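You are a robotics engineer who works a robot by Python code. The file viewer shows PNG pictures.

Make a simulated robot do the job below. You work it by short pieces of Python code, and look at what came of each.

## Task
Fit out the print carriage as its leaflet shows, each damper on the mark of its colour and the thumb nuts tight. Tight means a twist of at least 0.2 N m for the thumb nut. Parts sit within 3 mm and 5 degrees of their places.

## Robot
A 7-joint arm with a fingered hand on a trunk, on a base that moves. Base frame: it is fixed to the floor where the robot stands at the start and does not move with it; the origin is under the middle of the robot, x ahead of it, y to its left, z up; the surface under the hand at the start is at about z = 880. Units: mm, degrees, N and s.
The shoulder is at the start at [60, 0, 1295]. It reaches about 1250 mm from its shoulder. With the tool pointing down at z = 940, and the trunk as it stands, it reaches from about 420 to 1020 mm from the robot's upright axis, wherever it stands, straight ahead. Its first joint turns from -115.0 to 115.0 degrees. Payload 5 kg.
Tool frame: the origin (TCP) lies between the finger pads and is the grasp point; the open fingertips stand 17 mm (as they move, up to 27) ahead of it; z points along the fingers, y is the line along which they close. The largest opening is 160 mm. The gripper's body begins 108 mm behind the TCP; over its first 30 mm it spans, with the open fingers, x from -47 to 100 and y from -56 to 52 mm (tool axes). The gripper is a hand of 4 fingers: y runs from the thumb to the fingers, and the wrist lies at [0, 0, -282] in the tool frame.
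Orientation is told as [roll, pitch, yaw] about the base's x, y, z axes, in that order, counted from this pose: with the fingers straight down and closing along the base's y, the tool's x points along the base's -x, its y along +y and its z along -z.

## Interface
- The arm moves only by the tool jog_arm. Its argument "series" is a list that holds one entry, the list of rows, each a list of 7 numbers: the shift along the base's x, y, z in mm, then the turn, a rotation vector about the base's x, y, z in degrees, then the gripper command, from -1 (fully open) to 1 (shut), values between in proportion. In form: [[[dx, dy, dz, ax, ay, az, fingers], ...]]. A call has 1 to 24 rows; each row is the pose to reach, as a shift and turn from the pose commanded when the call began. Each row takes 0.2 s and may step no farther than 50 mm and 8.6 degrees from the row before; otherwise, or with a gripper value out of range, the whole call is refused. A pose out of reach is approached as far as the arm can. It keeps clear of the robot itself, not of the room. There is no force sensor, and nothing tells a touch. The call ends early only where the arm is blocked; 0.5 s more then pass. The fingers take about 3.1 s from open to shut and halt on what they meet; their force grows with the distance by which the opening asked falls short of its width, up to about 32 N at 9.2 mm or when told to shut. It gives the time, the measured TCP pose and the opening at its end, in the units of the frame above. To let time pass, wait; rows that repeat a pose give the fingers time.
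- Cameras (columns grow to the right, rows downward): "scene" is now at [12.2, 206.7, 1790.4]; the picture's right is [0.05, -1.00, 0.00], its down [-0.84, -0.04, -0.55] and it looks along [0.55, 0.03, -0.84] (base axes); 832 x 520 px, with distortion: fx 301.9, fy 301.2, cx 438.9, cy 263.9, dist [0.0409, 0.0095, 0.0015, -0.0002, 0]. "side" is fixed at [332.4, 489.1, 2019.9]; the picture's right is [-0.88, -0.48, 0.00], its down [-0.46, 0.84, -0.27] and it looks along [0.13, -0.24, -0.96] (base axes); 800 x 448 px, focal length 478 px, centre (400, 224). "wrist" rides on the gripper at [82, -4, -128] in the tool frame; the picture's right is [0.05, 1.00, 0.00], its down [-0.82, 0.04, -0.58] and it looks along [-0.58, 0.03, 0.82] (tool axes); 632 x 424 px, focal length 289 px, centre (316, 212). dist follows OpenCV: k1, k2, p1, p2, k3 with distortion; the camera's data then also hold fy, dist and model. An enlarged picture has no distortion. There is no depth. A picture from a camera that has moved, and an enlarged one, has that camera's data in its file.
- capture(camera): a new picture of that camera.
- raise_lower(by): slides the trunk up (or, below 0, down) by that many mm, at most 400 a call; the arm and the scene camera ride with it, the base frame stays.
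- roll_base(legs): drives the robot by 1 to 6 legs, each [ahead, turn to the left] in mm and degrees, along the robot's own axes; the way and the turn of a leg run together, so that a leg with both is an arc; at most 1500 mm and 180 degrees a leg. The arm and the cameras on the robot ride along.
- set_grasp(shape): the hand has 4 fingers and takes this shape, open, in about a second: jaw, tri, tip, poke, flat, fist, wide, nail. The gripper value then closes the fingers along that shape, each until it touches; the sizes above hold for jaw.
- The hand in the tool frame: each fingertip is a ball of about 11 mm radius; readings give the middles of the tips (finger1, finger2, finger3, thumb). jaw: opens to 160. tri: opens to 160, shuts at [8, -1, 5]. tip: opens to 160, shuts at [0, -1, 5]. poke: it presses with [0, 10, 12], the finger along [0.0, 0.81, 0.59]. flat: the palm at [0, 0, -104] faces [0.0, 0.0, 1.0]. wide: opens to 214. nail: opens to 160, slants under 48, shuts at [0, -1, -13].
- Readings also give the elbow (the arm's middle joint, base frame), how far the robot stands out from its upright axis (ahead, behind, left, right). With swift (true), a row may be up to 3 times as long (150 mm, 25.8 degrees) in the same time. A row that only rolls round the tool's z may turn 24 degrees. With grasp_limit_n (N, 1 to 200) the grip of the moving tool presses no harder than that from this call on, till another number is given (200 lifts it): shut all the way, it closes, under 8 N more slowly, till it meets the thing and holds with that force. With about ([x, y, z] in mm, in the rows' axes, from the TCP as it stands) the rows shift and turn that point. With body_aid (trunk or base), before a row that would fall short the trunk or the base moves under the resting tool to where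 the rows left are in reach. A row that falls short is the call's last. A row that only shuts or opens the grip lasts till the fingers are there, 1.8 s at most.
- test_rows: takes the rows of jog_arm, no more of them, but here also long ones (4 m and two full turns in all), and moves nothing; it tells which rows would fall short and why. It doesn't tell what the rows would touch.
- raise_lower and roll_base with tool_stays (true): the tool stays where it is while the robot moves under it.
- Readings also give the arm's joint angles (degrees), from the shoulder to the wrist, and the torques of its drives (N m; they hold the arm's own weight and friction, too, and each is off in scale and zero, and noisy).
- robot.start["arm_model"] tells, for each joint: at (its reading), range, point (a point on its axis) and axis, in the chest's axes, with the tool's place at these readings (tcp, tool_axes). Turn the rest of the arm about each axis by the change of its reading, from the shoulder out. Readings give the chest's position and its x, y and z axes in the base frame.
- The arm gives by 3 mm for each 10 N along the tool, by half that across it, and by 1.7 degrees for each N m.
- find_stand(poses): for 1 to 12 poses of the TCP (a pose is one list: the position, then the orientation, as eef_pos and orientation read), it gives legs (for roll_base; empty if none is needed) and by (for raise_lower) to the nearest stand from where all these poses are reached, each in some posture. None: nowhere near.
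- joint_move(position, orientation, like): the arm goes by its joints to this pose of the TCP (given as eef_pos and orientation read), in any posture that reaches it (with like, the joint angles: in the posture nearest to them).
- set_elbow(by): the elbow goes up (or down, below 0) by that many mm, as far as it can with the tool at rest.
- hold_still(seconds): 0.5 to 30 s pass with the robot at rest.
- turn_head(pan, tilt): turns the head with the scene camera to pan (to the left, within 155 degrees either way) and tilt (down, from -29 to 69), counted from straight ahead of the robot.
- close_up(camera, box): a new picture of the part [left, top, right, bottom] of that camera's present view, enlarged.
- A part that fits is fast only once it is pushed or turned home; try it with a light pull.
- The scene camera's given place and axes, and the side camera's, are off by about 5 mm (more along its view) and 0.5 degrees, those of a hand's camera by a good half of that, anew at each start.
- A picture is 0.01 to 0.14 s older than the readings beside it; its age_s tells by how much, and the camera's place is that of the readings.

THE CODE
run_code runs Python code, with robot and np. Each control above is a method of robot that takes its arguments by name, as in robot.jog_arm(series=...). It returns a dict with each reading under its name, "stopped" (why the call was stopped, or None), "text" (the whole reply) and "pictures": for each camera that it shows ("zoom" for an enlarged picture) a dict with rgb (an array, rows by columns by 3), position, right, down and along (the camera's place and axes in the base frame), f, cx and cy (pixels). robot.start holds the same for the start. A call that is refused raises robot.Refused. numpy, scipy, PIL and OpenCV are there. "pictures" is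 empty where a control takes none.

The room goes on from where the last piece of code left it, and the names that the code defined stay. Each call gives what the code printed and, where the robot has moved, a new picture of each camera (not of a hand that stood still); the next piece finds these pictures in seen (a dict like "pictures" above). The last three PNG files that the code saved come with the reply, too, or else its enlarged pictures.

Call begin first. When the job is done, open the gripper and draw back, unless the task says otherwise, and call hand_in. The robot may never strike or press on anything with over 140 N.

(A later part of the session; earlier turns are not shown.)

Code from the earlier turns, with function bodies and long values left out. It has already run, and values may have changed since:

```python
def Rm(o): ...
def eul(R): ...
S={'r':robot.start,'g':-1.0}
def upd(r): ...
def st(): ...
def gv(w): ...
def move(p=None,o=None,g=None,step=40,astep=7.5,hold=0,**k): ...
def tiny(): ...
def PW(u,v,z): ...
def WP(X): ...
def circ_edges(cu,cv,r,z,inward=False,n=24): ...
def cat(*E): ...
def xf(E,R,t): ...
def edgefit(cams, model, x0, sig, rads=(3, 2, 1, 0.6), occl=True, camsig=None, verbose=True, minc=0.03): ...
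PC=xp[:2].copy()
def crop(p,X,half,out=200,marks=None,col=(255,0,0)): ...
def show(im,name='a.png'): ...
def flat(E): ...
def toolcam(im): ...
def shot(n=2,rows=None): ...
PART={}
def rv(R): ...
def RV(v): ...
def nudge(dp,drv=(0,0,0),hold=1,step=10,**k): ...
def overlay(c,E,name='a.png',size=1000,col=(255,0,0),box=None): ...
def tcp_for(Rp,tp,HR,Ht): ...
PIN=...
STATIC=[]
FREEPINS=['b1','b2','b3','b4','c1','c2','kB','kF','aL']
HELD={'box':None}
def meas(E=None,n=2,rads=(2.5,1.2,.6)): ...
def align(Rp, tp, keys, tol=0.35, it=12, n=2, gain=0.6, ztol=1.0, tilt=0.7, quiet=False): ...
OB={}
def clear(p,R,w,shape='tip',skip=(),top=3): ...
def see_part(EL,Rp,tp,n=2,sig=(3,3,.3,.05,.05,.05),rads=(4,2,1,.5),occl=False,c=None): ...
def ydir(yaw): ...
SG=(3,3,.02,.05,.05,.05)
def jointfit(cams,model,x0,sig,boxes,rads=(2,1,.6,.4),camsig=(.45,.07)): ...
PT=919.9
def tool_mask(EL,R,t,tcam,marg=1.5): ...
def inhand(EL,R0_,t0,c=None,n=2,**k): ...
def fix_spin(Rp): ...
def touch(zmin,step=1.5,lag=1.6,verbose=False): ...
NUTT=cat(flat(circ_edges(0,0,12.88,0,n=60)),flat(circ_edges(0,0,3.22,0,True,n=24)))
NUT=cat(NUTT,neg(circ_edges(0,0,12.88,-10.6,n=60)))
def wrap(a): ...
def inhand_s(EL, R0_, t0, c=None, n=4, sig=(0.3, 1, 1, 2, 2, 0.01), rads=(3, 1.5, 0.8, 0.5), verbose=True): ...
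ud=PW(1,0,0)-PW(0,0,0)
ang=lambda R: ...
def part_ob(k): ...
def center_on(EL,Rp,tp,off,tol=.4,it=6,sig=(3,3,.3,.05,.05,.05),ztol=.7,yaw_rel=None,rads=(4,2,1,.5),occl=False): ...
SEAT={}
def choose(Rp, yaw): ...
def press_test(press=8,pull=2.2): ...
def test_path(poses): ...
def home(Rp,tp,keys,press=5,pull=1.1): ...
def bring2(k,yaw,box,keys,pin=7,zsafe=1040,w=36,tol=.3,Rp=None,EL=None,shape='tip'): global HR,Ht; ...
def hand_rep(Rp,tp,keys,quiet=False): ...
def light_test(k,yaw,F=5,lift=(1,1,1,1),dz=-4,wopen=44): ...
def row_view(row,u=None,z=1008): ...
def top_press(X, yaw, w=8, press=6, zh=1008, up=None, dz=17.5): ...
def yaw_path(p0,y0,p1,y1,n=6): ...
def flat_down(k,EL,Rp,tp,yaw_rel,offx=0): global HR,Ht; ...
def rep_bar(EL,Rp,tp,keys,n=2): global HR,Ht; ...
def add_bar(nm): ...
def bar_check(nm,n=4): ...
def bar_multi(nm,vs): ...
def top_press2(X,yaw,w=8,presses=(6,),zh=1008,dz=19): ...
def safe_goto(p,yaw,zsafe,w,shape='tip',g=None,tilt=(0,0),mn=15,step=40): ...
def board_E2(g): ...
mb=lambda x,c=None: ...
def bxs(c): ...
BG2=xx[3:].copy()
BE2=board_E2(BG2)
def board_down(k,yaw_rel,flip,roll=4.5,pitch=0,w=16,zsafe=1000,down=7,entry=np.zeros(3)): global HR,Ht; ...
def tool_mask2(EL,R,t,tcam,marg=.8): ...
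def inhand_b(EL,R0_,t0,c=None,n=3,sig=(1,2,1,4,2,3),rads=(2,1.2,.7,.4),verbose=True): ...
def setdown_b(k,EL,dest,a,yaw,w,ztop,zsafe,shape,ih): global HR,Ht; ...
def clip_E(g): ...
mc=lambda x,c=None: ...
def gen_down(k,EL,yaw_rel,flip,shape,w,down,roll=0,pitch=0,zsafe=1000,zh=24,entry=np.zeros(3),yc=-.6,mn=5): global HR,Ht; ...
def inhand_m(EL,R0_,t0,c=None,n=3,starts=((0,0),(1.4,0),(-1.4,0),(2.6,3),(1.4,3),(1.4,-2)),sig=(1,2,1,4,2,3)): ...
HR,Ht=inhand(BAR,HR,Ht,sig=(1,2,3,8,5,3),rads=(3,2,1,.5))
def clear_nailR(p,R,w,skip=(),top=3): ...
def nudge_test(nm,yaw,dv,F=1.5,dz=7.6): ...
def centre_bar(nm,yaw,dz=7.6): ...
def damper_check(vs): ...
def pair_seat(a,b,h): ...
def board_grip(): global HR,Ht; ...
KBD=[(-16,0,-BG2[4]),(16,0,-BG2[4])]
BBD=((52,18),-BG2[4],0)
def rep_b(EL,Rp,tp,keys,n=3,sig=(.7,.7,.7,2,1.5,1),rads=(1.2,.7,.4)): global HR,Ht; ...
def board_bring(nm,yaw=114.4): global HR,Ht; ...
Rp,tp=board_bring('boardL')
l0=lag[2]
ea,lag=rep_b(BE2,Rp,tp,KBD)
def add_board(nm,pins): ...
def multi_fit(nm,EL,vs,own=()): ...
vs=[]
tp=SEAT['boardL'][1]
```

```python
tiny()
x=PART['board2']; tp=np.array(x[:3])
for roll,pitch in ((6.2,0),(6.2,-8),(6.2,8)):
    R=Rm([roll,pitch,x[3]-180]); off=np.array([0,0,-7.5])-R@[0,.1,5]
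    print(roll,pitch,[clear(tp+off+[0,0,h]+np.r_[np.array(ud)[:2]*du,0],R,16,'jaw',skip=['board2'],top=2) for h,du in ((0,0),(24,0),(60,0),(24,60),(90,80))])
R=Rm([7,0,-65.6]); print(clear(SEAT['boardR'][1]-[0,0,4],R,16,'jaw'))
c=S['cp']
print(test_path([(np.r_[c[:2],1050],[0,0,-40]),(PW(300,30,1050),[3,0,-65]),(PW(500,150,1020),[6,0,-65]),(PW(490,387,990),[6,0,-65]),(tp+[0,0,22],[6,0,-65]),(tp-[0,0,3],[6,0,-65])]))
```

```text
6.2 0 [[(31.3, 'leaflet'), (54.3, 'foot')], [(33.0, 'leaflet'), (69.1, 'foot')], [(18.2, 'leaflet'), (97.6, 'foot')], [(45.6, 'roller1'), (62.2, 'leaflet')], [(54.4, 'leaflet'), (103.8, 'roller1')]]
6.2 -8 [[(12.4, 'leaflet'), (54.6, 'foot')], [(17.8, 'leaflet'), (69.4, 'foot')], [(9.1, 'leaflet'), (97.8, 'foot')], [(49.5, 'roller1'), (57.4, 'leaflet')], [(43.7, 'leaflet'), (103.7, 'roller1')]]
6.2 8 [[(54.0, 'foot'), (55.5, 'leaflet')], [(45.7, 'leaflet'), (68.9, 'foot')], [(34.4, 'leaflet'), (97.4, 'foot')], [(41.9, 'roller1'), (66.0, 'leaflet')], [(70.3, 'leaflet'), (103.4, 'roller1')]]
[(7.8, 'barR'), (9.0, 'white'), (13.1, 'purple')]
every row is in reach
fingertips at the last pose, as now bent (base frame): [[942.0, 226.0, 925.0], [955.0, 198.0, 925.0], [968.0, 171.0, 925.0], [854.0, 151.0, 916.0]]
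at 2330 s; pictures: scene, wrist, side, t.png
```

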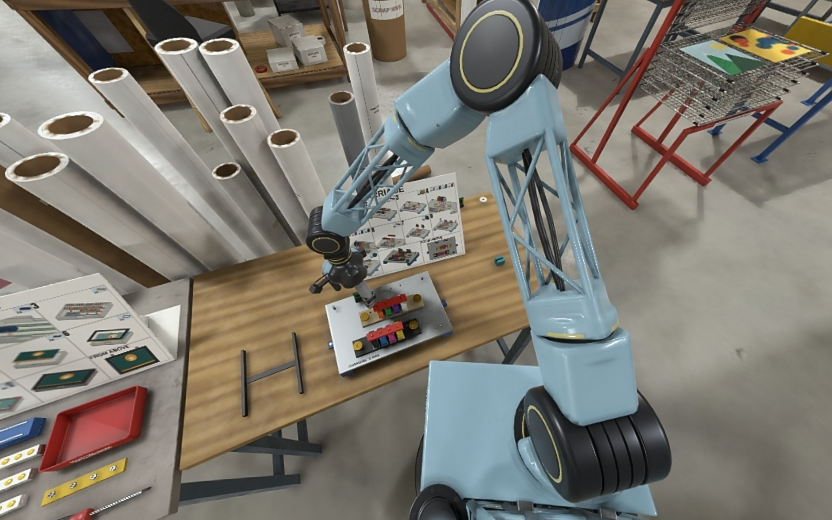

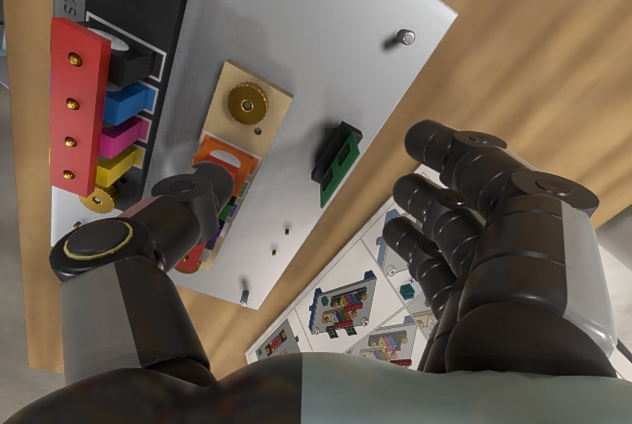

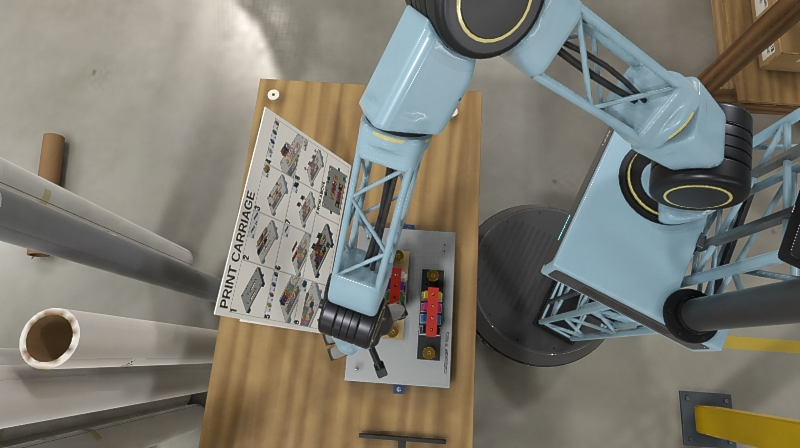

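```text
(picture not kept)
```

```python
tiny()
move(np.r_[S['cp'][:2],1050],g=gv(16),step=20)
safe_goto(PW(300,20,1050),-64.8,1050,16,'jaw',tilt=(3,3),mn=15)
safe_goto(PW(530,130,1010),-64.8,1010,16,'jaw',tilt=(6.2,6),mn=15)
safe_goto(PW(530,385,975),-64.8,1000,16,'jaw',tilt=(6.2,6),mn=15); st(); print(S['r']['elbow'])
gen_down('board2',BE2,0,-180,'jaw',16,7.5,roll=6.2,pitch=6,zsafe=960,yc=.1,entry=np.r_[np.array(ud)[:2]*80,0])
im=overlay(S['cam'],S['pE'],box=(.3,.15,.7,.7),size=700); print(S['r']['elbow'])
```

```text
clear path (52.0, 'white') down (inf, 'H1') up (99, '')
clear path (95.1, 'clip') down (inf, 'H1') up (99, '')
clear path (79.1, 'leaflet') down (60.0, 'roller1') up (99, '')
t 2338.8 pos [951.5, 64.7, 973.7] ori [6.0, 6.1, -65.0] w 15.5 q [19.1, 75.4, 49.0, 58.5, -46.2, 59.9, -2.4] tq [-2.57, -46.85, 14.98, -10.54, 0.4, -0.53, -0.14]
[534.0, -130.6, 1416.3]
yaw -64.8 grasp clear [(49.9, 'leaflet'), (54.0, 'foot'), (67.6, 'roller1')]
clear path (30.7, 'board2') down (25.0, 'board2') up (99, '')
centred 2 [-0.79  0.19  0.17] dyaw -0.0 part [905.09 173.02 929.56] inl 0.89
centred 4 [-0.05 -0.05 -0.03] dyaw 0.0 part [905.99 173.97 929.64] inl 0.89
[ 0.77  0.83 -2.4 ] [ -6.05   6.12 179.34]
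[542.7, -85.5, 1417.9]
at 2347 s; pictures: scene, wrist, side, t.png, a.png
```

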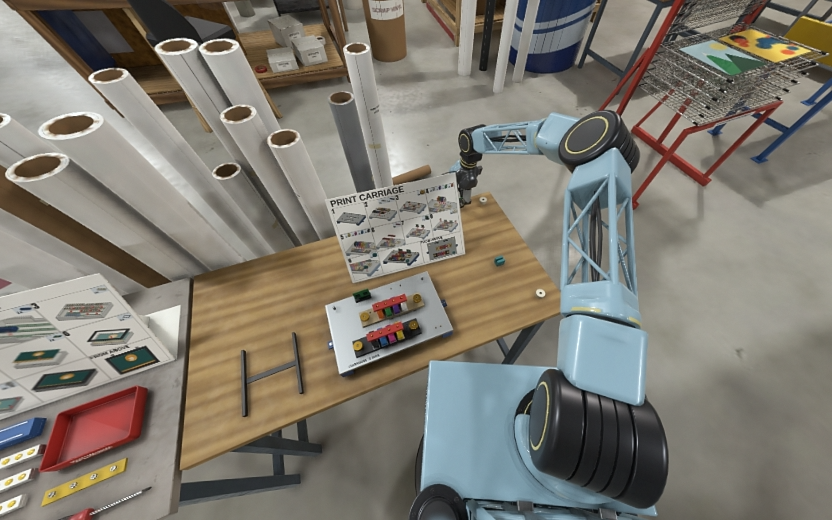

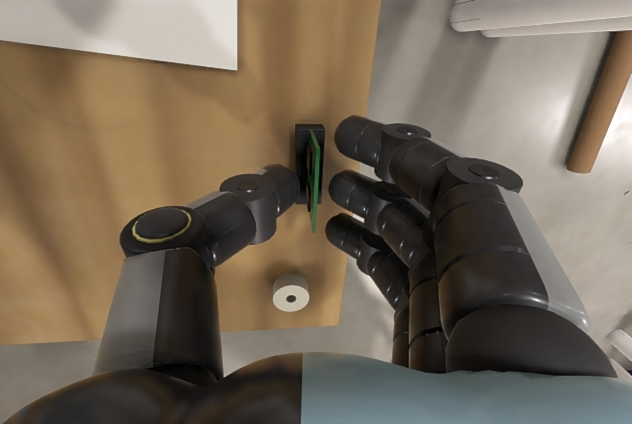

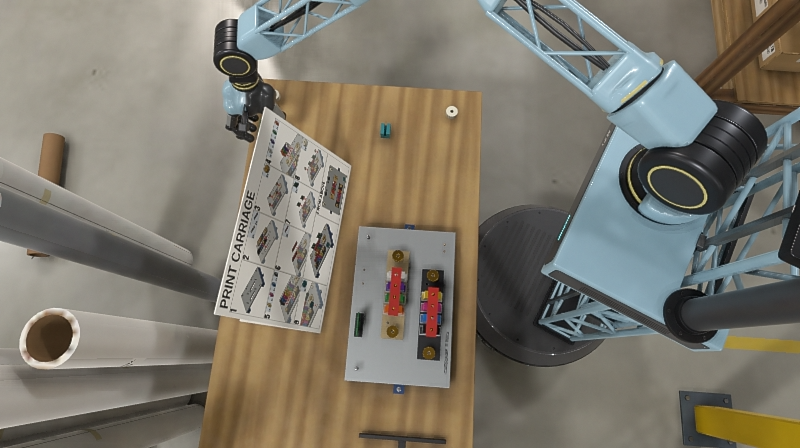

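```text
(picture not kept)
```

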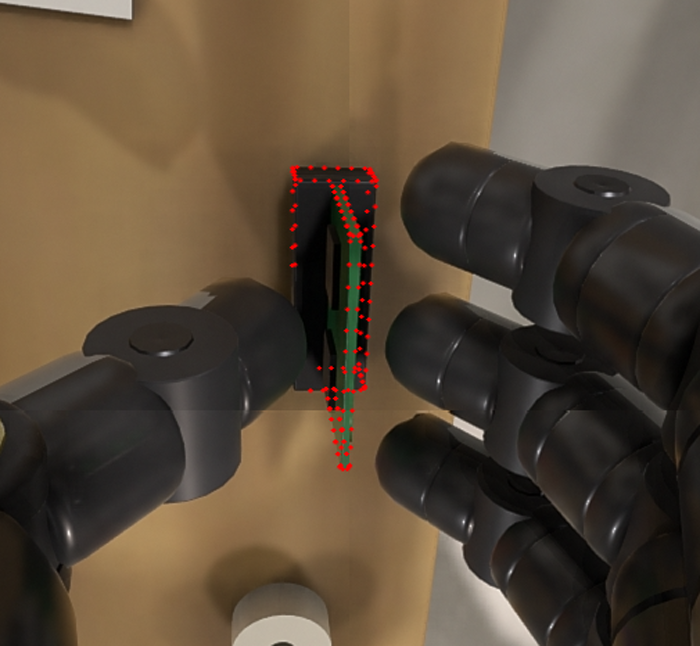

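```python
tiny()
board_grip(); del OB['board2']
im=overlay(S['tcam'],S['hE'],box=(.4,.25,.6,.6),size=600)
nudge([0,0,22],step=8); nudge(np.r_[np.array(ud)[:2]*110,10],step=15)
safe_goto(PW(530,130,1010),-64.8,1000,4,'jaw',tilt=(6.2,6),mn=15,step=25)
safe_goto(PW(300,30,1045),-64.8,1030,4,'jaw',tilt=(6.2,6),mn=15,step=25)
HR,Ht=inhand_m(BE2,HR,Ht,n=4,starts=((0,0),(.7,1),(-.7,-1)))
R0_,tp=SEAT['boardR']; Rp=choose(R0_,-65.6); pt,Rt=tcp_for(Rp,tp,HR,Ht); print(eul(Rt),clear(pt,Rt,4,'jaw'),clear(pt,Rt,14,'jaw'))
```

```text
in hand [ 0.8   1.72 -3.27] eul [ -7.29   5.85 178.97] n 65 inl 0.98
clear path (72.6, 'leaflet') down (inf, 'H1') up (74.1, 'roller1')
clear path (inf, 'H1') down (inf, 'H1') up (inf, 'H1')
in hand [ 0.68  1.82 -3.32] eul [ -7.38   5.42 178.55] n 62 inl 0.98
[  7.27   5.56 -66.16] [(10.3, 'barR'), (12.5, 'white'), (17.1, 'purple')] [(7.3, 'barR'), (8.7, 'white'), (13.9, 'purple')]
at 2365 s; pictures: scene, wrist, side, t.png, a.png
```

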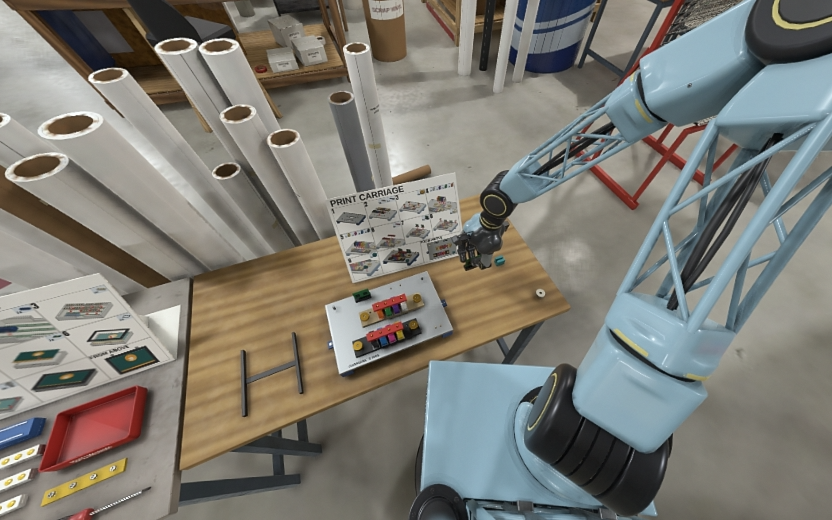

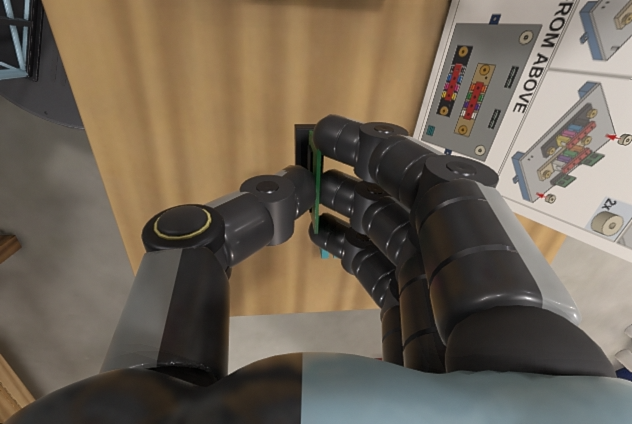

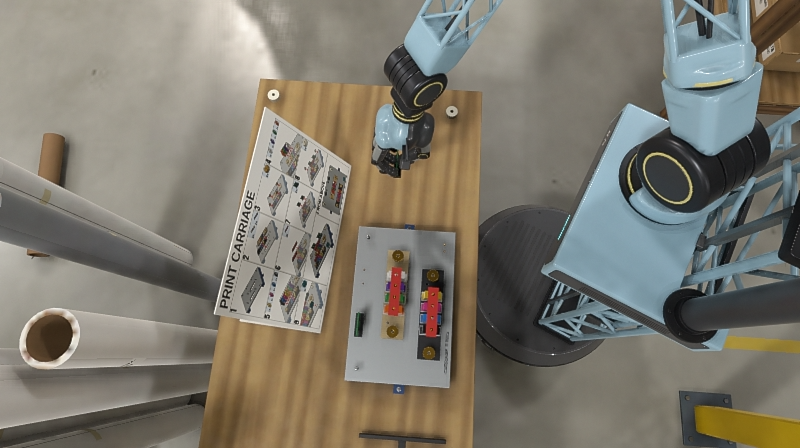

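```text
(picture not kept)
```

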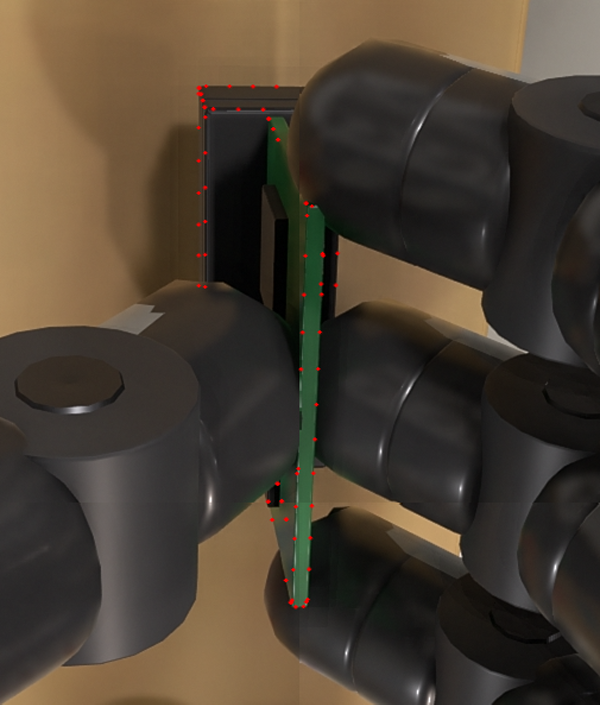

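```python
tiny()
Rp,tp=board_bring('boardR',-65.6)
ea,lag=rep_b(BE2,Rp,tp,KBD); l0=lag[2]
for d in [1.5,1.5,1.5,1.5,2,2,1.5,1.5]:
    H0=Ht.copy(); nudge([0,0,-d]); ea,lag=rep_b(BE2,Rp,tp,KBD)
    if lag[2]>l0+2 or np.linalg.norm(Ht-H0)>1 or abs(ea[0,2]-ea[1,2])>2: break
im=overlay(S['tcam'],S['hE'],box=(.35,.2,.65,.6),size=700)
```

```text
at seat [(6.6, 'barR'), (8.0, 'white'), (13.3, 'purple')]
clear path (60.7, 'barR') down (23.5, 'barR') up (99, '')
in hand [ 0.76  1.88 -3.43] eul [ -7.43   5.46 178.45] n 63 inl 1.00
align 4 it True err [-0.01  0.09  0.32 -0.11  0.05  0.33] rot [ 0.08 -0.18  0.2 ] n 183 inl 0.98
off [ 0.12 -0.27  7.86  0.12 -0.1   7.96] rot [ 0.   0.4 -0.3] Ht [ 0.56  1.77 -3.23] lag -1.0 inl 0.97 0.95 59
off [-0.09 -0.1   6.52 -0.09  0.1   6.65] rot [ 0.1  0.4 -0.3] Ht [ 0.49  1.79 -3.14] lag -0.7 inl 0.98 0.95 63
off [-0.25  0.18  4.99 -0.24  0.39  4.95] rot [-0.2  0.3 -0.4] Ht [ 0.76  1.77 -3.36] lag -1.1 inl 0.97 0.95 63
off [-0.42 -0.57  2.95 -0.42 -0.33  2.76] rot [-0.4  0.2 -0.4] Ht [ 0.75  1.68 -3.29] lag -1.6 inl 0.97 0.98 65
off [-0.43 -0.46  1.72 -0.43 -0.15  1.44] rot [-0.6  0.2 -0.6] Ht [ 0.81  1.7  -3.32] lag -1.4 inl 0.98 0.95 61
off [-0.09 -0.26  0.95 -0.08  0.05  0.9 ] rot [-0.2  0.2 -0.6] Ht [ 0.78  1.73 -3.46] lag -0.2 inl 0.98 0.98 60
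off [-0.01 -0.25  0.96 -0.01  0.09  0.83] rot [-0.3  0.1 -0.6] Ht [ 0.81  1.73 -3.66] lag 1.6 inl 0.98 1.00 62
at 2376 s; pictures: scene, wrist, side, t.png, a.png
```

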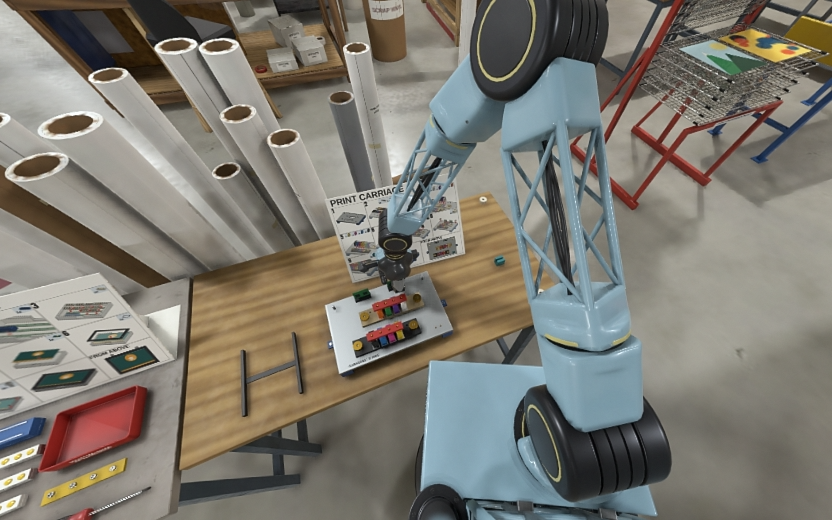

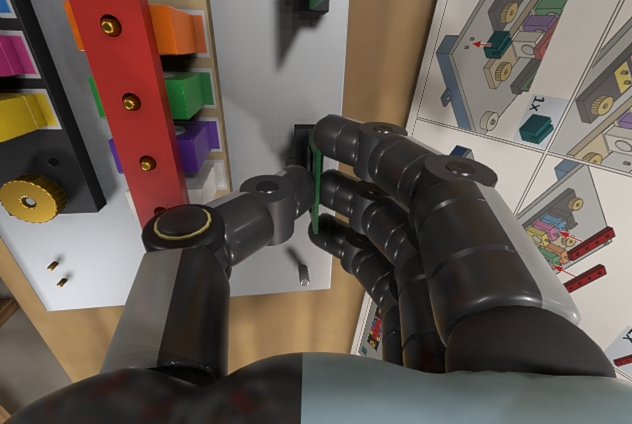

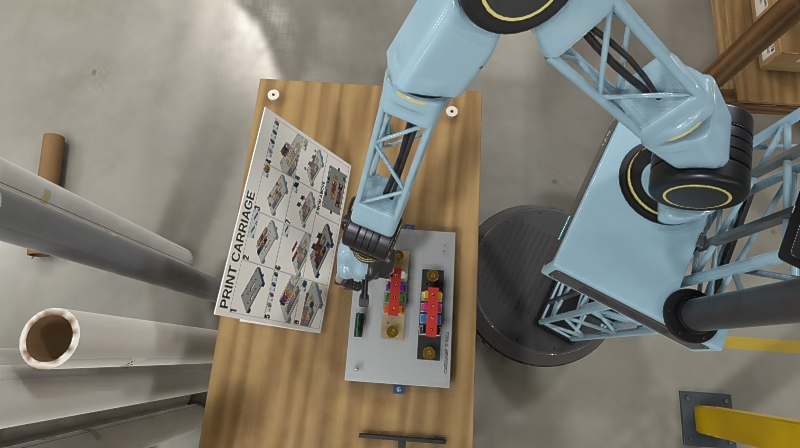

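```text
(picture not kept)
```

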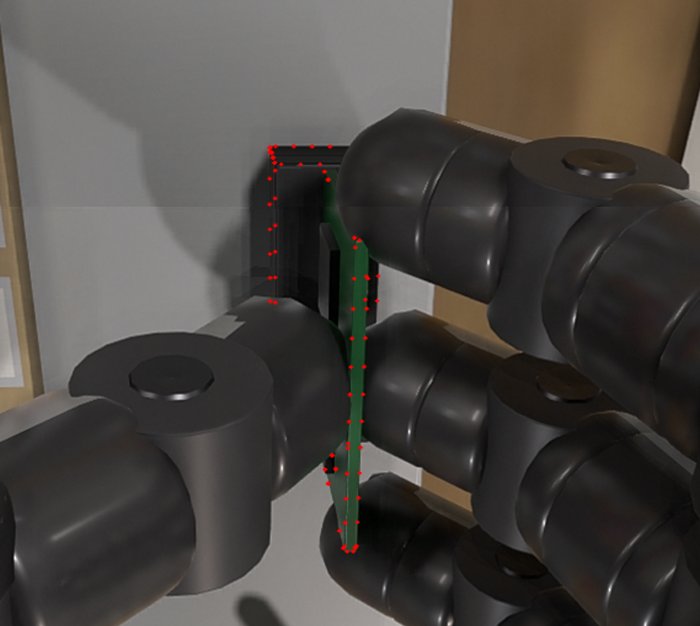

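```python
tiny()
for pr in (4,5.6):
    nudge([0,0,lag[2]-l0-pr-.3],hold=2); ea,lag=rep_b(BE2,Rp,tp,KBD)
nudge([0,0,lag[2]-l0-.8]); move(g=gv(12),hold=3); HELD['box']=None; nudge([0,0,28],step=8); add_board('boardR',['b3','b4'])
vs=[]; tp=SEAT['boardR'][1]
move(np.r_[S['cp'][:2],1018],[0,0,-65.6],hold=1); move(g=gv(80),hold=5); meas(n=4); vs.append(S['cam'])
safe_goto(PW(55,85,1018),24.4,1018,80,'jaw',mn=8); meas(n=4); vs.append(S['cam'])
safe_goto(PW(55,80,1018),100,1018,80,'jaw',mn=8); meas(n=4); vs.append(S['cam'])
xx,E=multi_fit('boardR',BE2,vs)
show(np.hstack([crop(c,tp-[0,0,28],38,450) for c in vs]))
```

```text
off [-0.05 -0.26  0.96 -0.05  0.05  0.86] rot [-0.3  0.1 -0.5] Ht [ 0.75  1.86 -3.85] lag 3.1 inl 0.98 0.95 65
off [-0.02 -0.24  0.83 -0.02  0.08  0.73] rot [-0.3  0.1 -0.6] Ht [ 0.75  1.87 -4.06] lag 4.6 inl 0.98 0.95 64
clear path (22.1, 'barR') down (31.0, 'barR') up (99, '')
clear path (18.4, 'white') down (20.9, 'barR') up (99, '')
med [0.05, 0.08, 0.07] inl [0.95, 0.99, 0.98]
boardR off [-0.05  0.12  0.74] rot [-0.12  0.05 -0.49]
at 2391 s; pictures: scene, wrist, side, t.png, a.png
```

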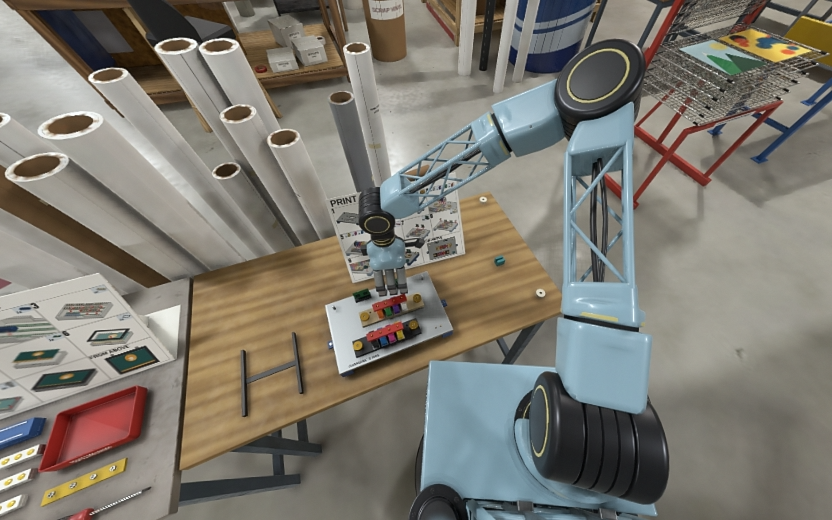

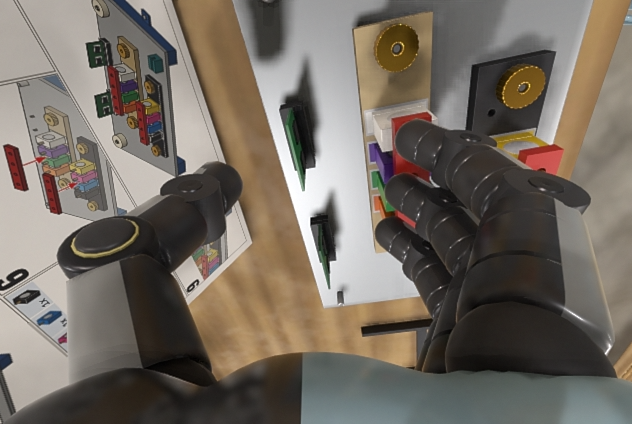

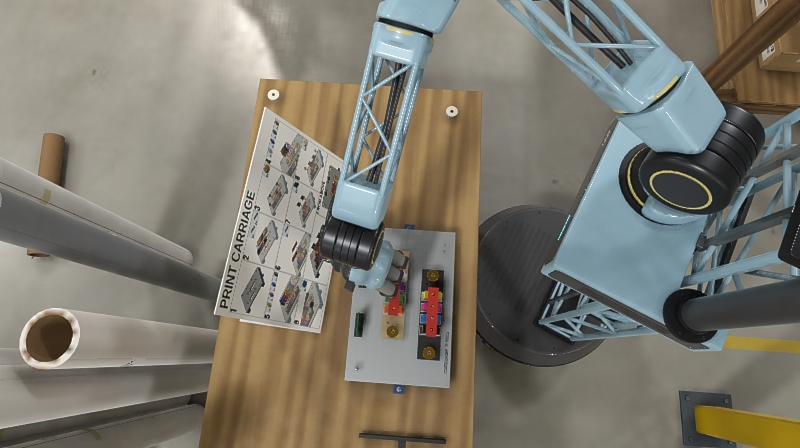

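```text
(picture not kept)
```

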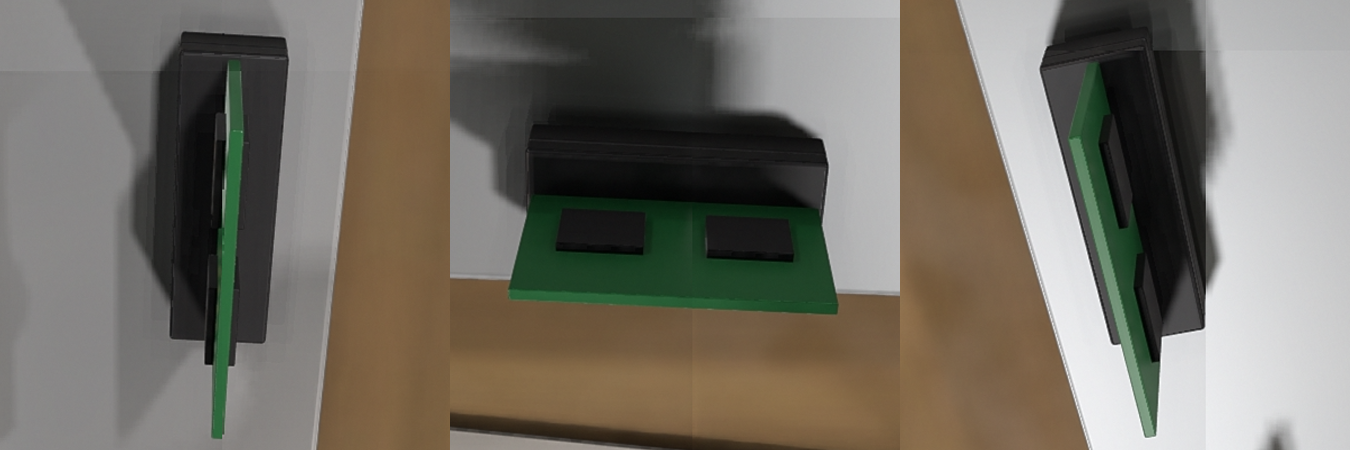

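```python
tiny()
for a in ('aL','aR'):
    q=PW(*PIN[a][:2],PT-1.5)
    for yaw in range(-240,130,15):
        cl=[c for c in clear_nailR(q,Rm([0,0,yaw]),36,[a],4)]
        # the nails themselves stand on the plate: test the idle fingers alone against it
        X=q+np.array([[30,96,5],[-30,96,5],[30,124,-13],[-30,124,-13],[30,110,-4],[-30,110,-4]])@Rm([0,0,yaw]).T; dpl=OB['plate'].query(X)[0].min()-11
        cl=[c for c in cl if c[1]!='plate'][:2]
        if dpl>8 and cl[0][0]>8: print(a,yaw,round(dpl,1),cl)
print([a.shape for a in NUT],[a.shape for a in NUTT]); print(np.unique(NUT[0][:,2].round(1)), np.unique(np.hypot(*NUT[0][:,:2].T).round(1)))
```

```text
aL -90 38.5 [(8.3, 'leaflet'), (24.5, 'foot')]
aL -75 53.4 [(9.9, 'leaflet'), (26.0, 'foot')]
aL -60 57.4 [(39.3, 'leaflet'), (44.5, 'foot')]
aL -45 53.1 [(35.0, 'nut1'), (35.3, 'tan')]
aL -30 52.6 [(22.6, 'tan'), (23.4, 'nut1')]
aL -15 54.1 [(14.4, 'tan'), (19.7, 'nut1')]
aL 0 52.3 [(11.1, 'boardL'), (16.2, 'tan')]
aL 60 22.6 [(16.7, 'boardL'), (22.4, 'H1')]
aR -195 16.9 [(20.6, 'boardR'), (48.0, 'tan')]
[(144, 3), (144, 3), (144, 3)] [(84, 3), (84, 3), (84, 3)]
[-10.6   0. ] [ 3.2 12.9]
at 2391 s; pictures: t.png
```

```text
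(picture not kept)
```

```python
tiny()
q=PW(*PIN['aR'][:2],PT-1.5)
for yaw in range(-215,-170,5):
    X=q+np.array([[30,96,5],[-30,96,5],[30,124,-13],[-30,124,-13],[30,110,-4],[-30,110,-4]])@Rm([0,0,yaw]).T
    print(yaw,round(OB['plate'].query(X)[0].min()-11,1),[c for c in clear_nailR(q,Rm([0,0,yaw]),34,['aR'],4) if c[1]!='plate'][:2])
print(WP(OB['plate'].data).min(0),WP(OB['plate'].data).max(0))
move(np.r_[S['cp'][:2],1050],step=20)
safe_goto(PW(330,-20,1050),20,1050,80,'jaw',mn=15)
upd(robot.set_grasp(shape='nail')); S['g']=-1; move(g=gv(42),hold=4)
x=PART['roller2']
safe_goto(np.r_[x[:2],925],-45,1000,42,'nail',mn=15); c1_=shot(4); st()
move(np.r_[x[:2],905],hold=2); c2_=shot(4)
show(np.hstack([crop(c,np.r_[x[:2],888],24,500) for c in (c1_,c2_)]))
```

```text
-215 -7.5 [(38.3, 'tan'), (38.4, 'boardR')]
-210 -6.5 [(34.3, 'boardR'), (40.7, 'tan')]
-205 1.5 [(29.8, 'boardR'), (43.0, 'tan')]
-200 9.3 [(25.3, 'boardR'), (45.4, 'tan')]
-195 16.9 [(20.7, 'boardR'), (47.7, 'tan')]
-190 24.0 [(16.3, 'boardR'), (49.9, 'tan')]
-185 30.7 [(12.0, 'boardR'), (50.7, 'tan')]
-180 36.8 [(8.2, 'boardR'), (48.3, 'tan')]
-175 42.4 [(4.1, 'boardR'), (45.9, 'tan')]
[-175.   -115.    883.63] [175.   115.   920.63]
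clear path (50.5, 'white') down (inf, 'H1') up (99, '')
clear path (103.2, 'clip') down (33.8, 'roller2') up (99, '')
t 2403.2 pos [506.2, -114.1, 923.4] ori [0.1, 0.4, -45.3] w 40.5 q [43.0, 48.1, 31.8, 131.4, -77.2, 23.5, 10.9] tq [-3.54, -29.87, 10.27, -1.95, 0.33, -0.21, -0.41]
at 2404 s; pictures: scene, wrist, side, t.png, a.png
```

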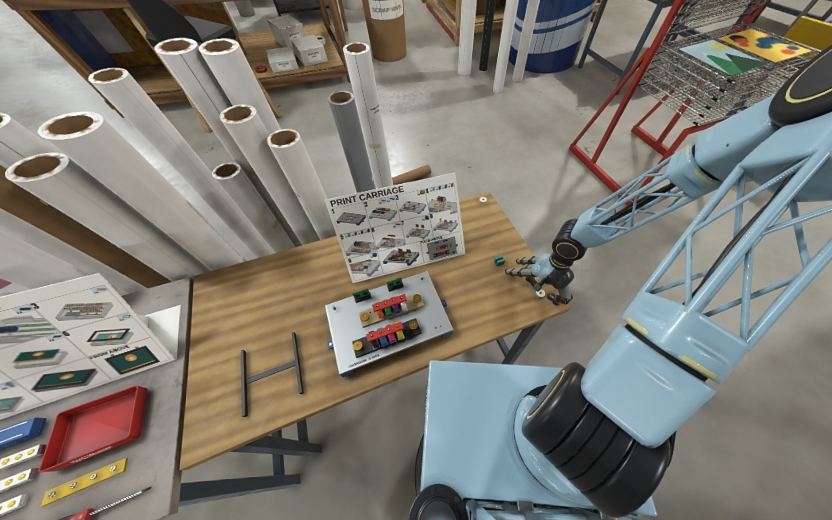

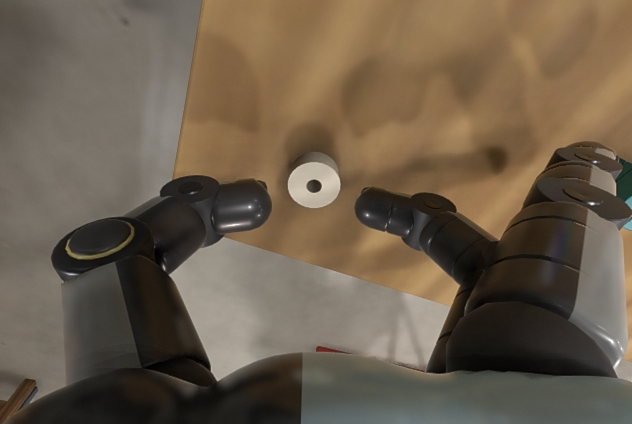

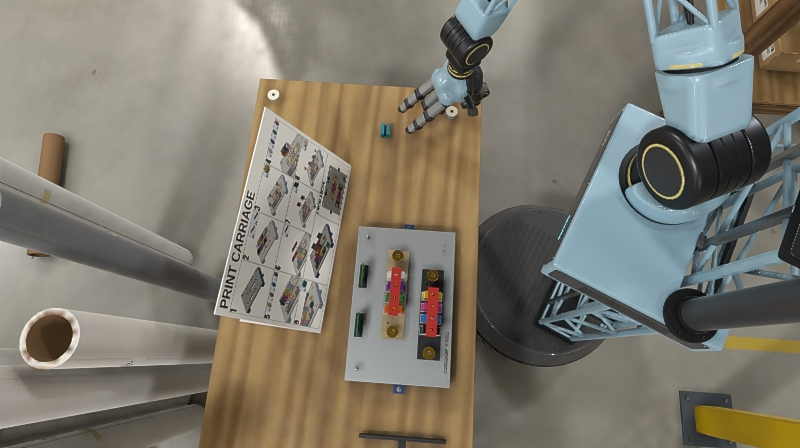

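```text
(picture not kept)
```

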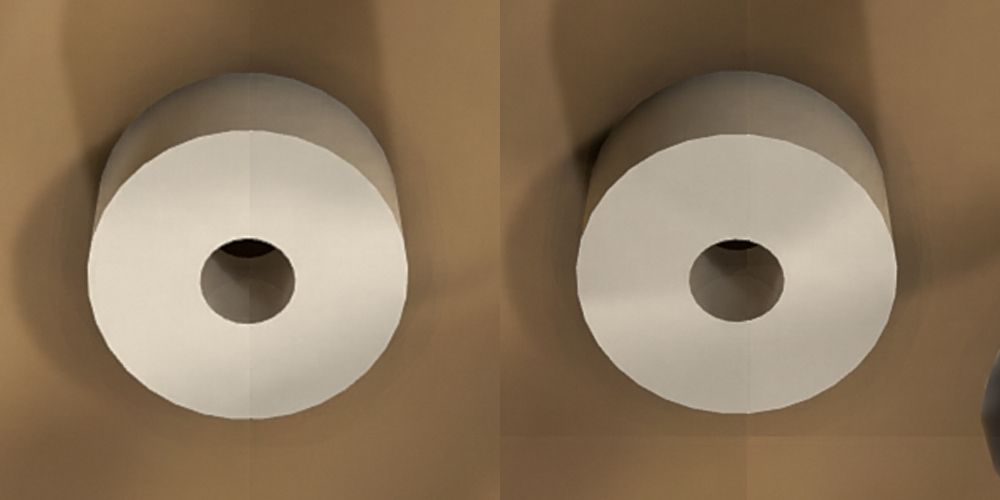

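```python
tiny()
def rol_E(R_,r_,H_): return cat(flat(circ_edges(0,0,R_,0,n=48)),flat(circ_edges(0,0,r_,0,True,n=24)),circ_edges(0,0,R_,-H_,n=48))
mr=lambda x: xf(rol_E(x[2],x[3],x[4]),np.eye(3),np.r_[x[:2],879.7+x[4]])
xx,inf=edgefit([c1_,c2_],mr,np.r_[x[:2],15,4.4,14],[2,2,.5,.5,1],rads=(2.5,1.5,.8,.4),camsig=(.5,.07))
RR,RB,RH=xx[2:]; ROL=rol_E(RR,RB,RH); ROLT=cat(flat(circ_edges(0,0,RR,0,n=48)),flat(circ_edges(0,0,RB,0,True,n=24)))
PART['roller2']=np.r_[xx[:2],879.7+RH,15,RB]; PART['roller1'][2]=879.7+RH
def rol_pick(k,yaw,w=42,F2=7):
    global HR,Ht
    x=PART[k]; z=x[2]
    p,R,Rn,tn=center_on(ROL,np.eye(3),x[:3],ydir(yaw)*.7+[0,0,S['cp'][2]-z],sig=SG,tol=.8,it=3,ztol=2,rads=(4,2,1,.5),occl=True)
    move(np.r_[S['cp'][:2],883],step=7,hold=1)
    p,R,Rn,tn=center_on(ROL,np.eye(3),np.r_[tn[:2],z],ydir(yaw)*1.2+[0,0,882.5-z],sig=SG,tol=.45,it=5,ztol=1.4,occl=True); l0=(p-S['cp'])[2]
    p=touch(873,step=1.2,lag=l0+1.7)
    p,R,Rn,tn=see_part(ROL,np.eye(3),tn,sig=SG,n=2,occl=True); HR=R.T@Rn; Ht=R.T@(tn-p); print('down',p,p-S['cp'],Ht)
    move(g=1,hold=6,grasp_limit_n=5); HR,Ht=inhand_s(ROL,HR,Ht,sig=(1,2,.3,2,2,.01))
    nudge([0,0,8],step=8); move(g=1,hold=4,grasp_limit_n=F2); nudge([0,0,24],step=8)
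    HR,Ht=inhand_s(ROL,HR,Ht); print('w',S['r']['gripper_width'],np.array(S['r']['fingertips'])[[1,3]]); del OB[k]
    assert S['r']['gripper_width']>20
rol_pick('roller2',-45)
im=overlay(S['tcam'],S['hE'],box=(.38,.25,.62,.6),size=600)
```

```text
fit [ 507.65 -115.43   15.06    4.42   13.04] n 153 med 0.02 inl 0.99
centred 1 [-0.04 -0.71 -0.34] dyaw 0.0 part [ 508.18 -116.21  892.74] inl 0.97
centred 3 [-0.28 -0.35  0.26] dyaw 0.0 part [ 508.56 -115.63  892.74] inl 0.93
down [ 509.94 -115.18  878.09] [ 0.4   0.66 -0.32] [  0.07  -1.7  -14.66]
in hand [ -0.08  -1.62 -14.67] lean x,y 0.1 0.0 scale 0.009 inl 1.00
in hand [ -0.01  -1.27 -14.22] lean x,y -0.0 -0.1 scale 0.009 inl 0.98
w 22.5 [[  0.3  21.1 -12.4]
 [ -0.5 -25.5 -15.1]]
at 2415 s; pictures: scene, wrist, side, t.png, a.png
```

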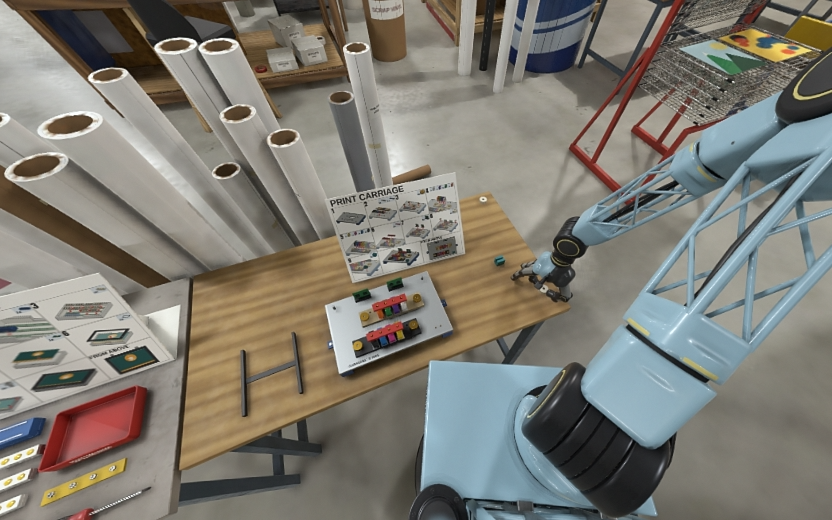

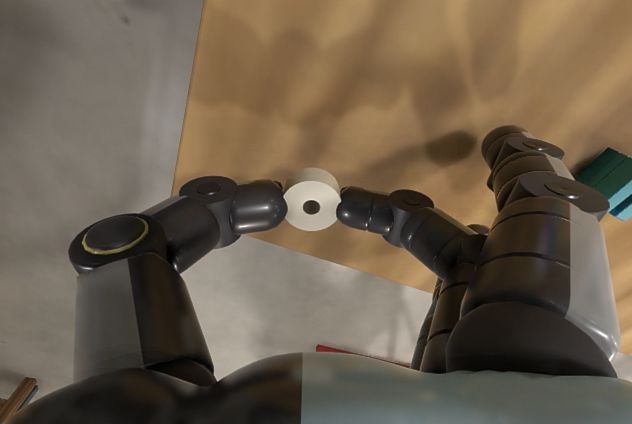

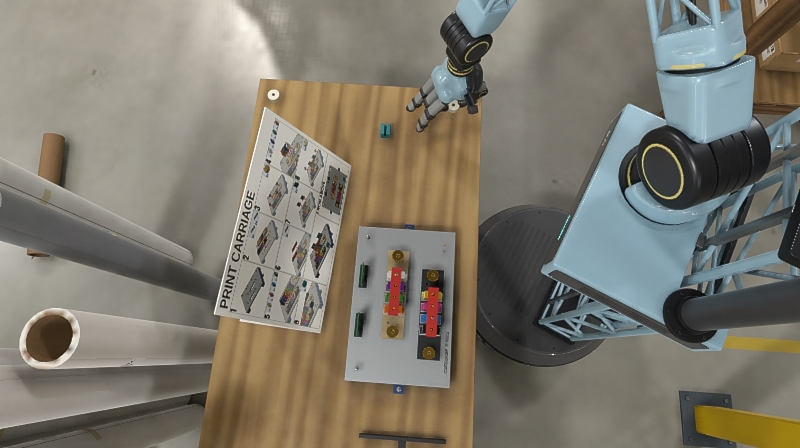

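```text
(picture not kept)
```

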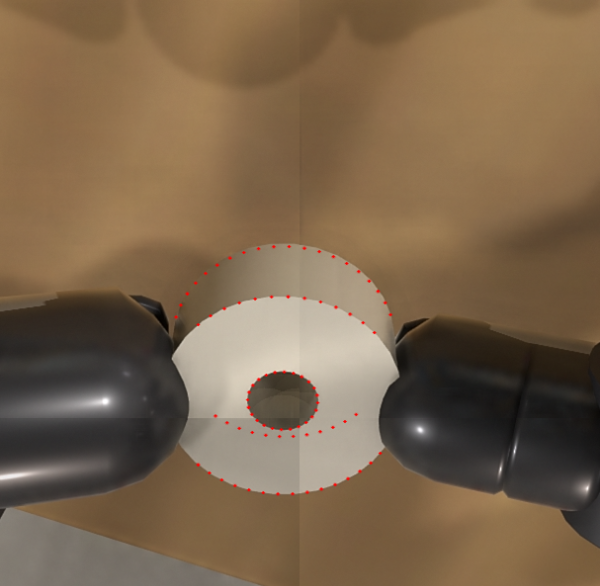

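```python
tiny()
c=shot(6); tcam=toolcam(c)
for Rfix in (15.0,):
    E0=rol_E(15,4.4,14); idx=None
    P=E0[0]@HR.T+Ht; 
    keep=np.isin(np.arange(len(P)),[i for i,pp in enumerate(E0[0]) if any((np.abs(tool_mask(E0,HR,Ht,tcam)[0]-pp).sum(1)<1e-9))])
    def m(x):
        E=rol_E(Rfix,x[5],x[6]); E=tuple(a[keep] for a in E); return xf(E,RV(np.r_[x[3:5],0])@HR,Ht+x[:3])
    xx,inf=edgefit([tcam],m,[0,0,0,0,0,4.4,13.7],[2,1,2,1,1,.3,1],rads=(1.5,1,.6,.3)); print(Ht+xx[:3])
im=overlay(tcam,m(xx),box=(.42,.36,.58,.58),size=700)
```

```text
fit [ 0.91 -0.02 -1.33 -0.01 -0.11  4.44 14.77] n 55 med 0.01 inl 1.00
[  0.9   -1.29 -15.55]
at 2415 s; pictures: t.png, a.png
```

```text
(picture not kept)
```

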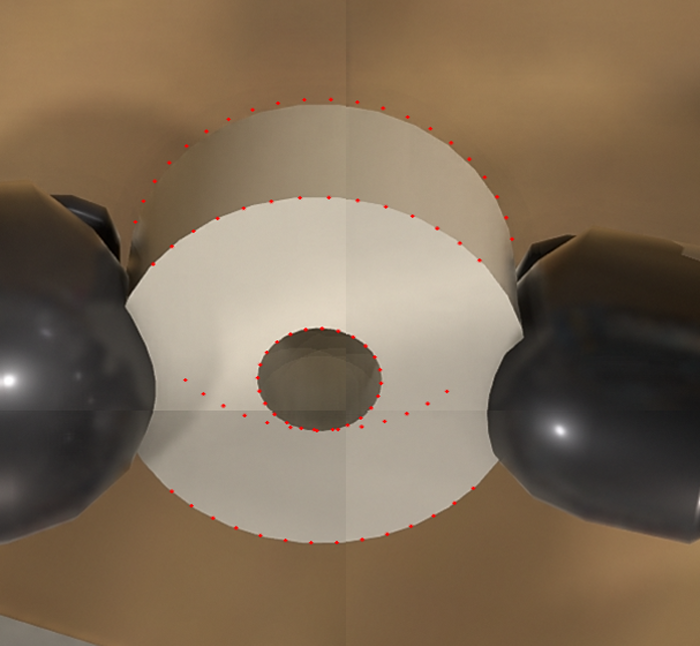

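```python
tiny()
def rol_E(R_,r_,H_): return cat(flat(circ_edges(0,0,R_,0,n=48)),flat(circ_edges(0,0,r_,0,True,n=24)),circ_edges(0,0,R_,-H_,True,n=48))
xx2,inf=edgefit([c1_,c2_],mr,np.r_[PART['roller2'][:2],15,4.4,14],[2,2,.5,.5,1],rads=(2.5,1.5,.8,.4),camsig=(.5,.07))
def m(x):
    E=rol_E(15,x[5],x[6]); E=tuple(a[keep] for a in E); return xf(E,RV(np.r_[x[3:5],0])@HR,Ht+x[:3])
xx,inf=edgefit([tcam],m,[0,0,0,0,0,4.4,13.7],[2,1,2,1,1,.3,1],rads=(1.5,1,.6,.3)); print(Ht+xx[:3])
im=overlay(tcam,m(xx),box=(.42,.36,.58,.58),size=500)
```

```text
fit [ 507.3  -115.13   14.97    4.4    14.  ] n 186 med 0.02 inl 1.00
fit [ 0.8  -0.02 -1.15  0.06 -0.29  4.45 14.  ] n 69 med 0.01 inl 1.00
[  0.78  -1.29 -15.37]
at 2415 s; pictures: t.png, a.png
```

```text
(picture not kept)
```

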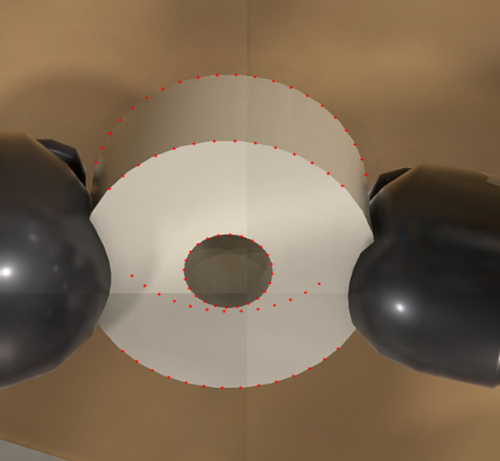

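```python
tiny()
RR,RB,RH=14.99,4.43,14.0; ROL=rol_E(RR,RB,RH); ROLT=cat(flat(circ_edges(0,0,RR,0,n=48)),flat(circ_edges(0,0,RB,0,True,n=24))); PART['roller1'][2]=893.7
HR,Ht=RV(np.r_[xx[3:5],0])@HR,Ht+xx[:3]
def rep_r(Rp,tp,keys,n=2):
    global HR,Ht
    p,R=meas(None,n); R2,t2=inhand(ROL,HR,Ht,c=S['cam'],verbose=False,sig=(.5,.5,.5,2,2,.01),rads=(1.5,.8,.4)); keys=np.array(keys,float)
    e=(p+(t2+keys@R2.T)@R.T)-(tp+keys@Rp.T); ea=WP(e+[*PC,0])
    print('off',ea.ravel(),'tilt',rv(R@R2@Rp.T)[:2].round(1),'Ht',t2,'lag %.1f'%(p-S['cp'])[2],'inl %.2f %.2f'%(S['inf']['inl'],S['hinf']['inl']))
    HR,Ht=R2,t2; return ea,p-S['cp']
def rol_place(a,yaw,zsafe=1030):
    global HR,Ht
    tp=PW(*PIN[a][:2],PT+RH); keys=[(0,0,-RH)]; HELD['box']=((30,30),-RH,0)
    safe_goto(tp+[0,0,Ht[2]+28],yaw,zsafe,24,'nail',mn=12,step=30)
    HR,Ht=inhand(ROL,HR,Ht,sig=(.7,.7,.7,2,2,.01),n=4,rads=(1.5,.8,.4)); Rp=fix_spin(None)
    align(Rp,tp+[0,0,23],keys,tol=.7,tilt=1.2,it=4); align(Rp,tp+[0,0,19.8],keys,tol=.3,tilt=1,it=8)
    ea,lag=rep_r(Rp,tp,keys); l0=lag[2]
    for d in [1.5,1.5,1.5,2,3,3,3,2.5,2,1.5,1.5]:
        H0=Ht.copy(); nudge([0,0,-d]); ea,lag=rep_r(Rp,tp,keys)
        if lag[2]>l0+1.7 or np.linalg.norm(Ht-H0)>1 or ea[0,2]<.3: break
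    return Rp,tp,ea,lag,l0
Rp,tp,ea,lag,l0=rol_place('aL',-45)
im=overlay(S['tcam'],S['hE'],box=(.35,.25,.65,.65),size=600)
```

```text
clear path (48.0, 'white') down (15.4, 'aL') up (46.9, 'clip')
in hand t [  0.63  -1.11 -15.45] tilt [  0.17  -0.3  -45.12] n 70 inl 1.00
align 4 it True err [ 0.4   0.34 -0.14] rot [-0.05  0.07  0.04] n 83 inl 1.00
align 8 it False err [ 0.2   0.3  -0.23] rot [-0.    0.04  0.04] n 91 inl 1.00
off [ 0.2  -0.27 20.02] tilt [-0.  -0.1] Ht [  0.62  -1.1  -15.44] lag -1.4 inl 1.00 1.00
off [ 0.69 -0.61 18.2 ] tilt [-0.1 -0.1] Ht [  0.61  -1.1  -15.42] lag -1.7 inl 1.00 1.00
off [ 0.31 -0.22 16.67] tilt [-0.  -0.1] Ht [  0.59  -1.08 -15.44] lag -1.8 inl 0.99 1.00
off [-0.11 -0.01 15.15] tilt [-0.1  0. ] Ht [  0.6   -1.09 -15.39] lag -1.7 inl 1.00 1.00
off [ 0.36  0.03 13.14] tilt [-0.1  0.1] Ht [  0.6   -1.08 -15.39] lag -1.7 inl 1.00 1.00
off [ 0.14 -0.17 10.94] tilt [ 0.  -0.1] Ht [  0.6   -0.83 -15.48] lag -1.0 inl 0.99 1.00
off [-0.01 -0.07  7.46] tilt [-0.3  0.3] Ht [  0.65  -0.9  -15.45] lag -1.5 inl 1.00 1.00
off [-0.29  0.2   4.72] tilt [-0.3  0.3] Ht [  0.62  -0.91 -15.4 ] lag -1.2 inl 1.00 1.00
off [0.51 0.01 2.1 ] tilt [-0.3  0.3] Ht [  0.52  -0.87 -15.27] lag -1.2 inl 1.00 0.99
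off [ 0.14 -0.33  0.45] tilt [-0.4  0.2] Ht [  0.48  -0.8  -15.29] lag -0.8 inl 0.99 0.94
off [ 0.24 -0.32 -0.14] tilt [-0.3  0.4] Ht [  0.53  -0.74 -15.41] lag -0.0 inl 0.98 0.94
at 2435 s; pictures: scene, wrist, side, t.png, a.png
```

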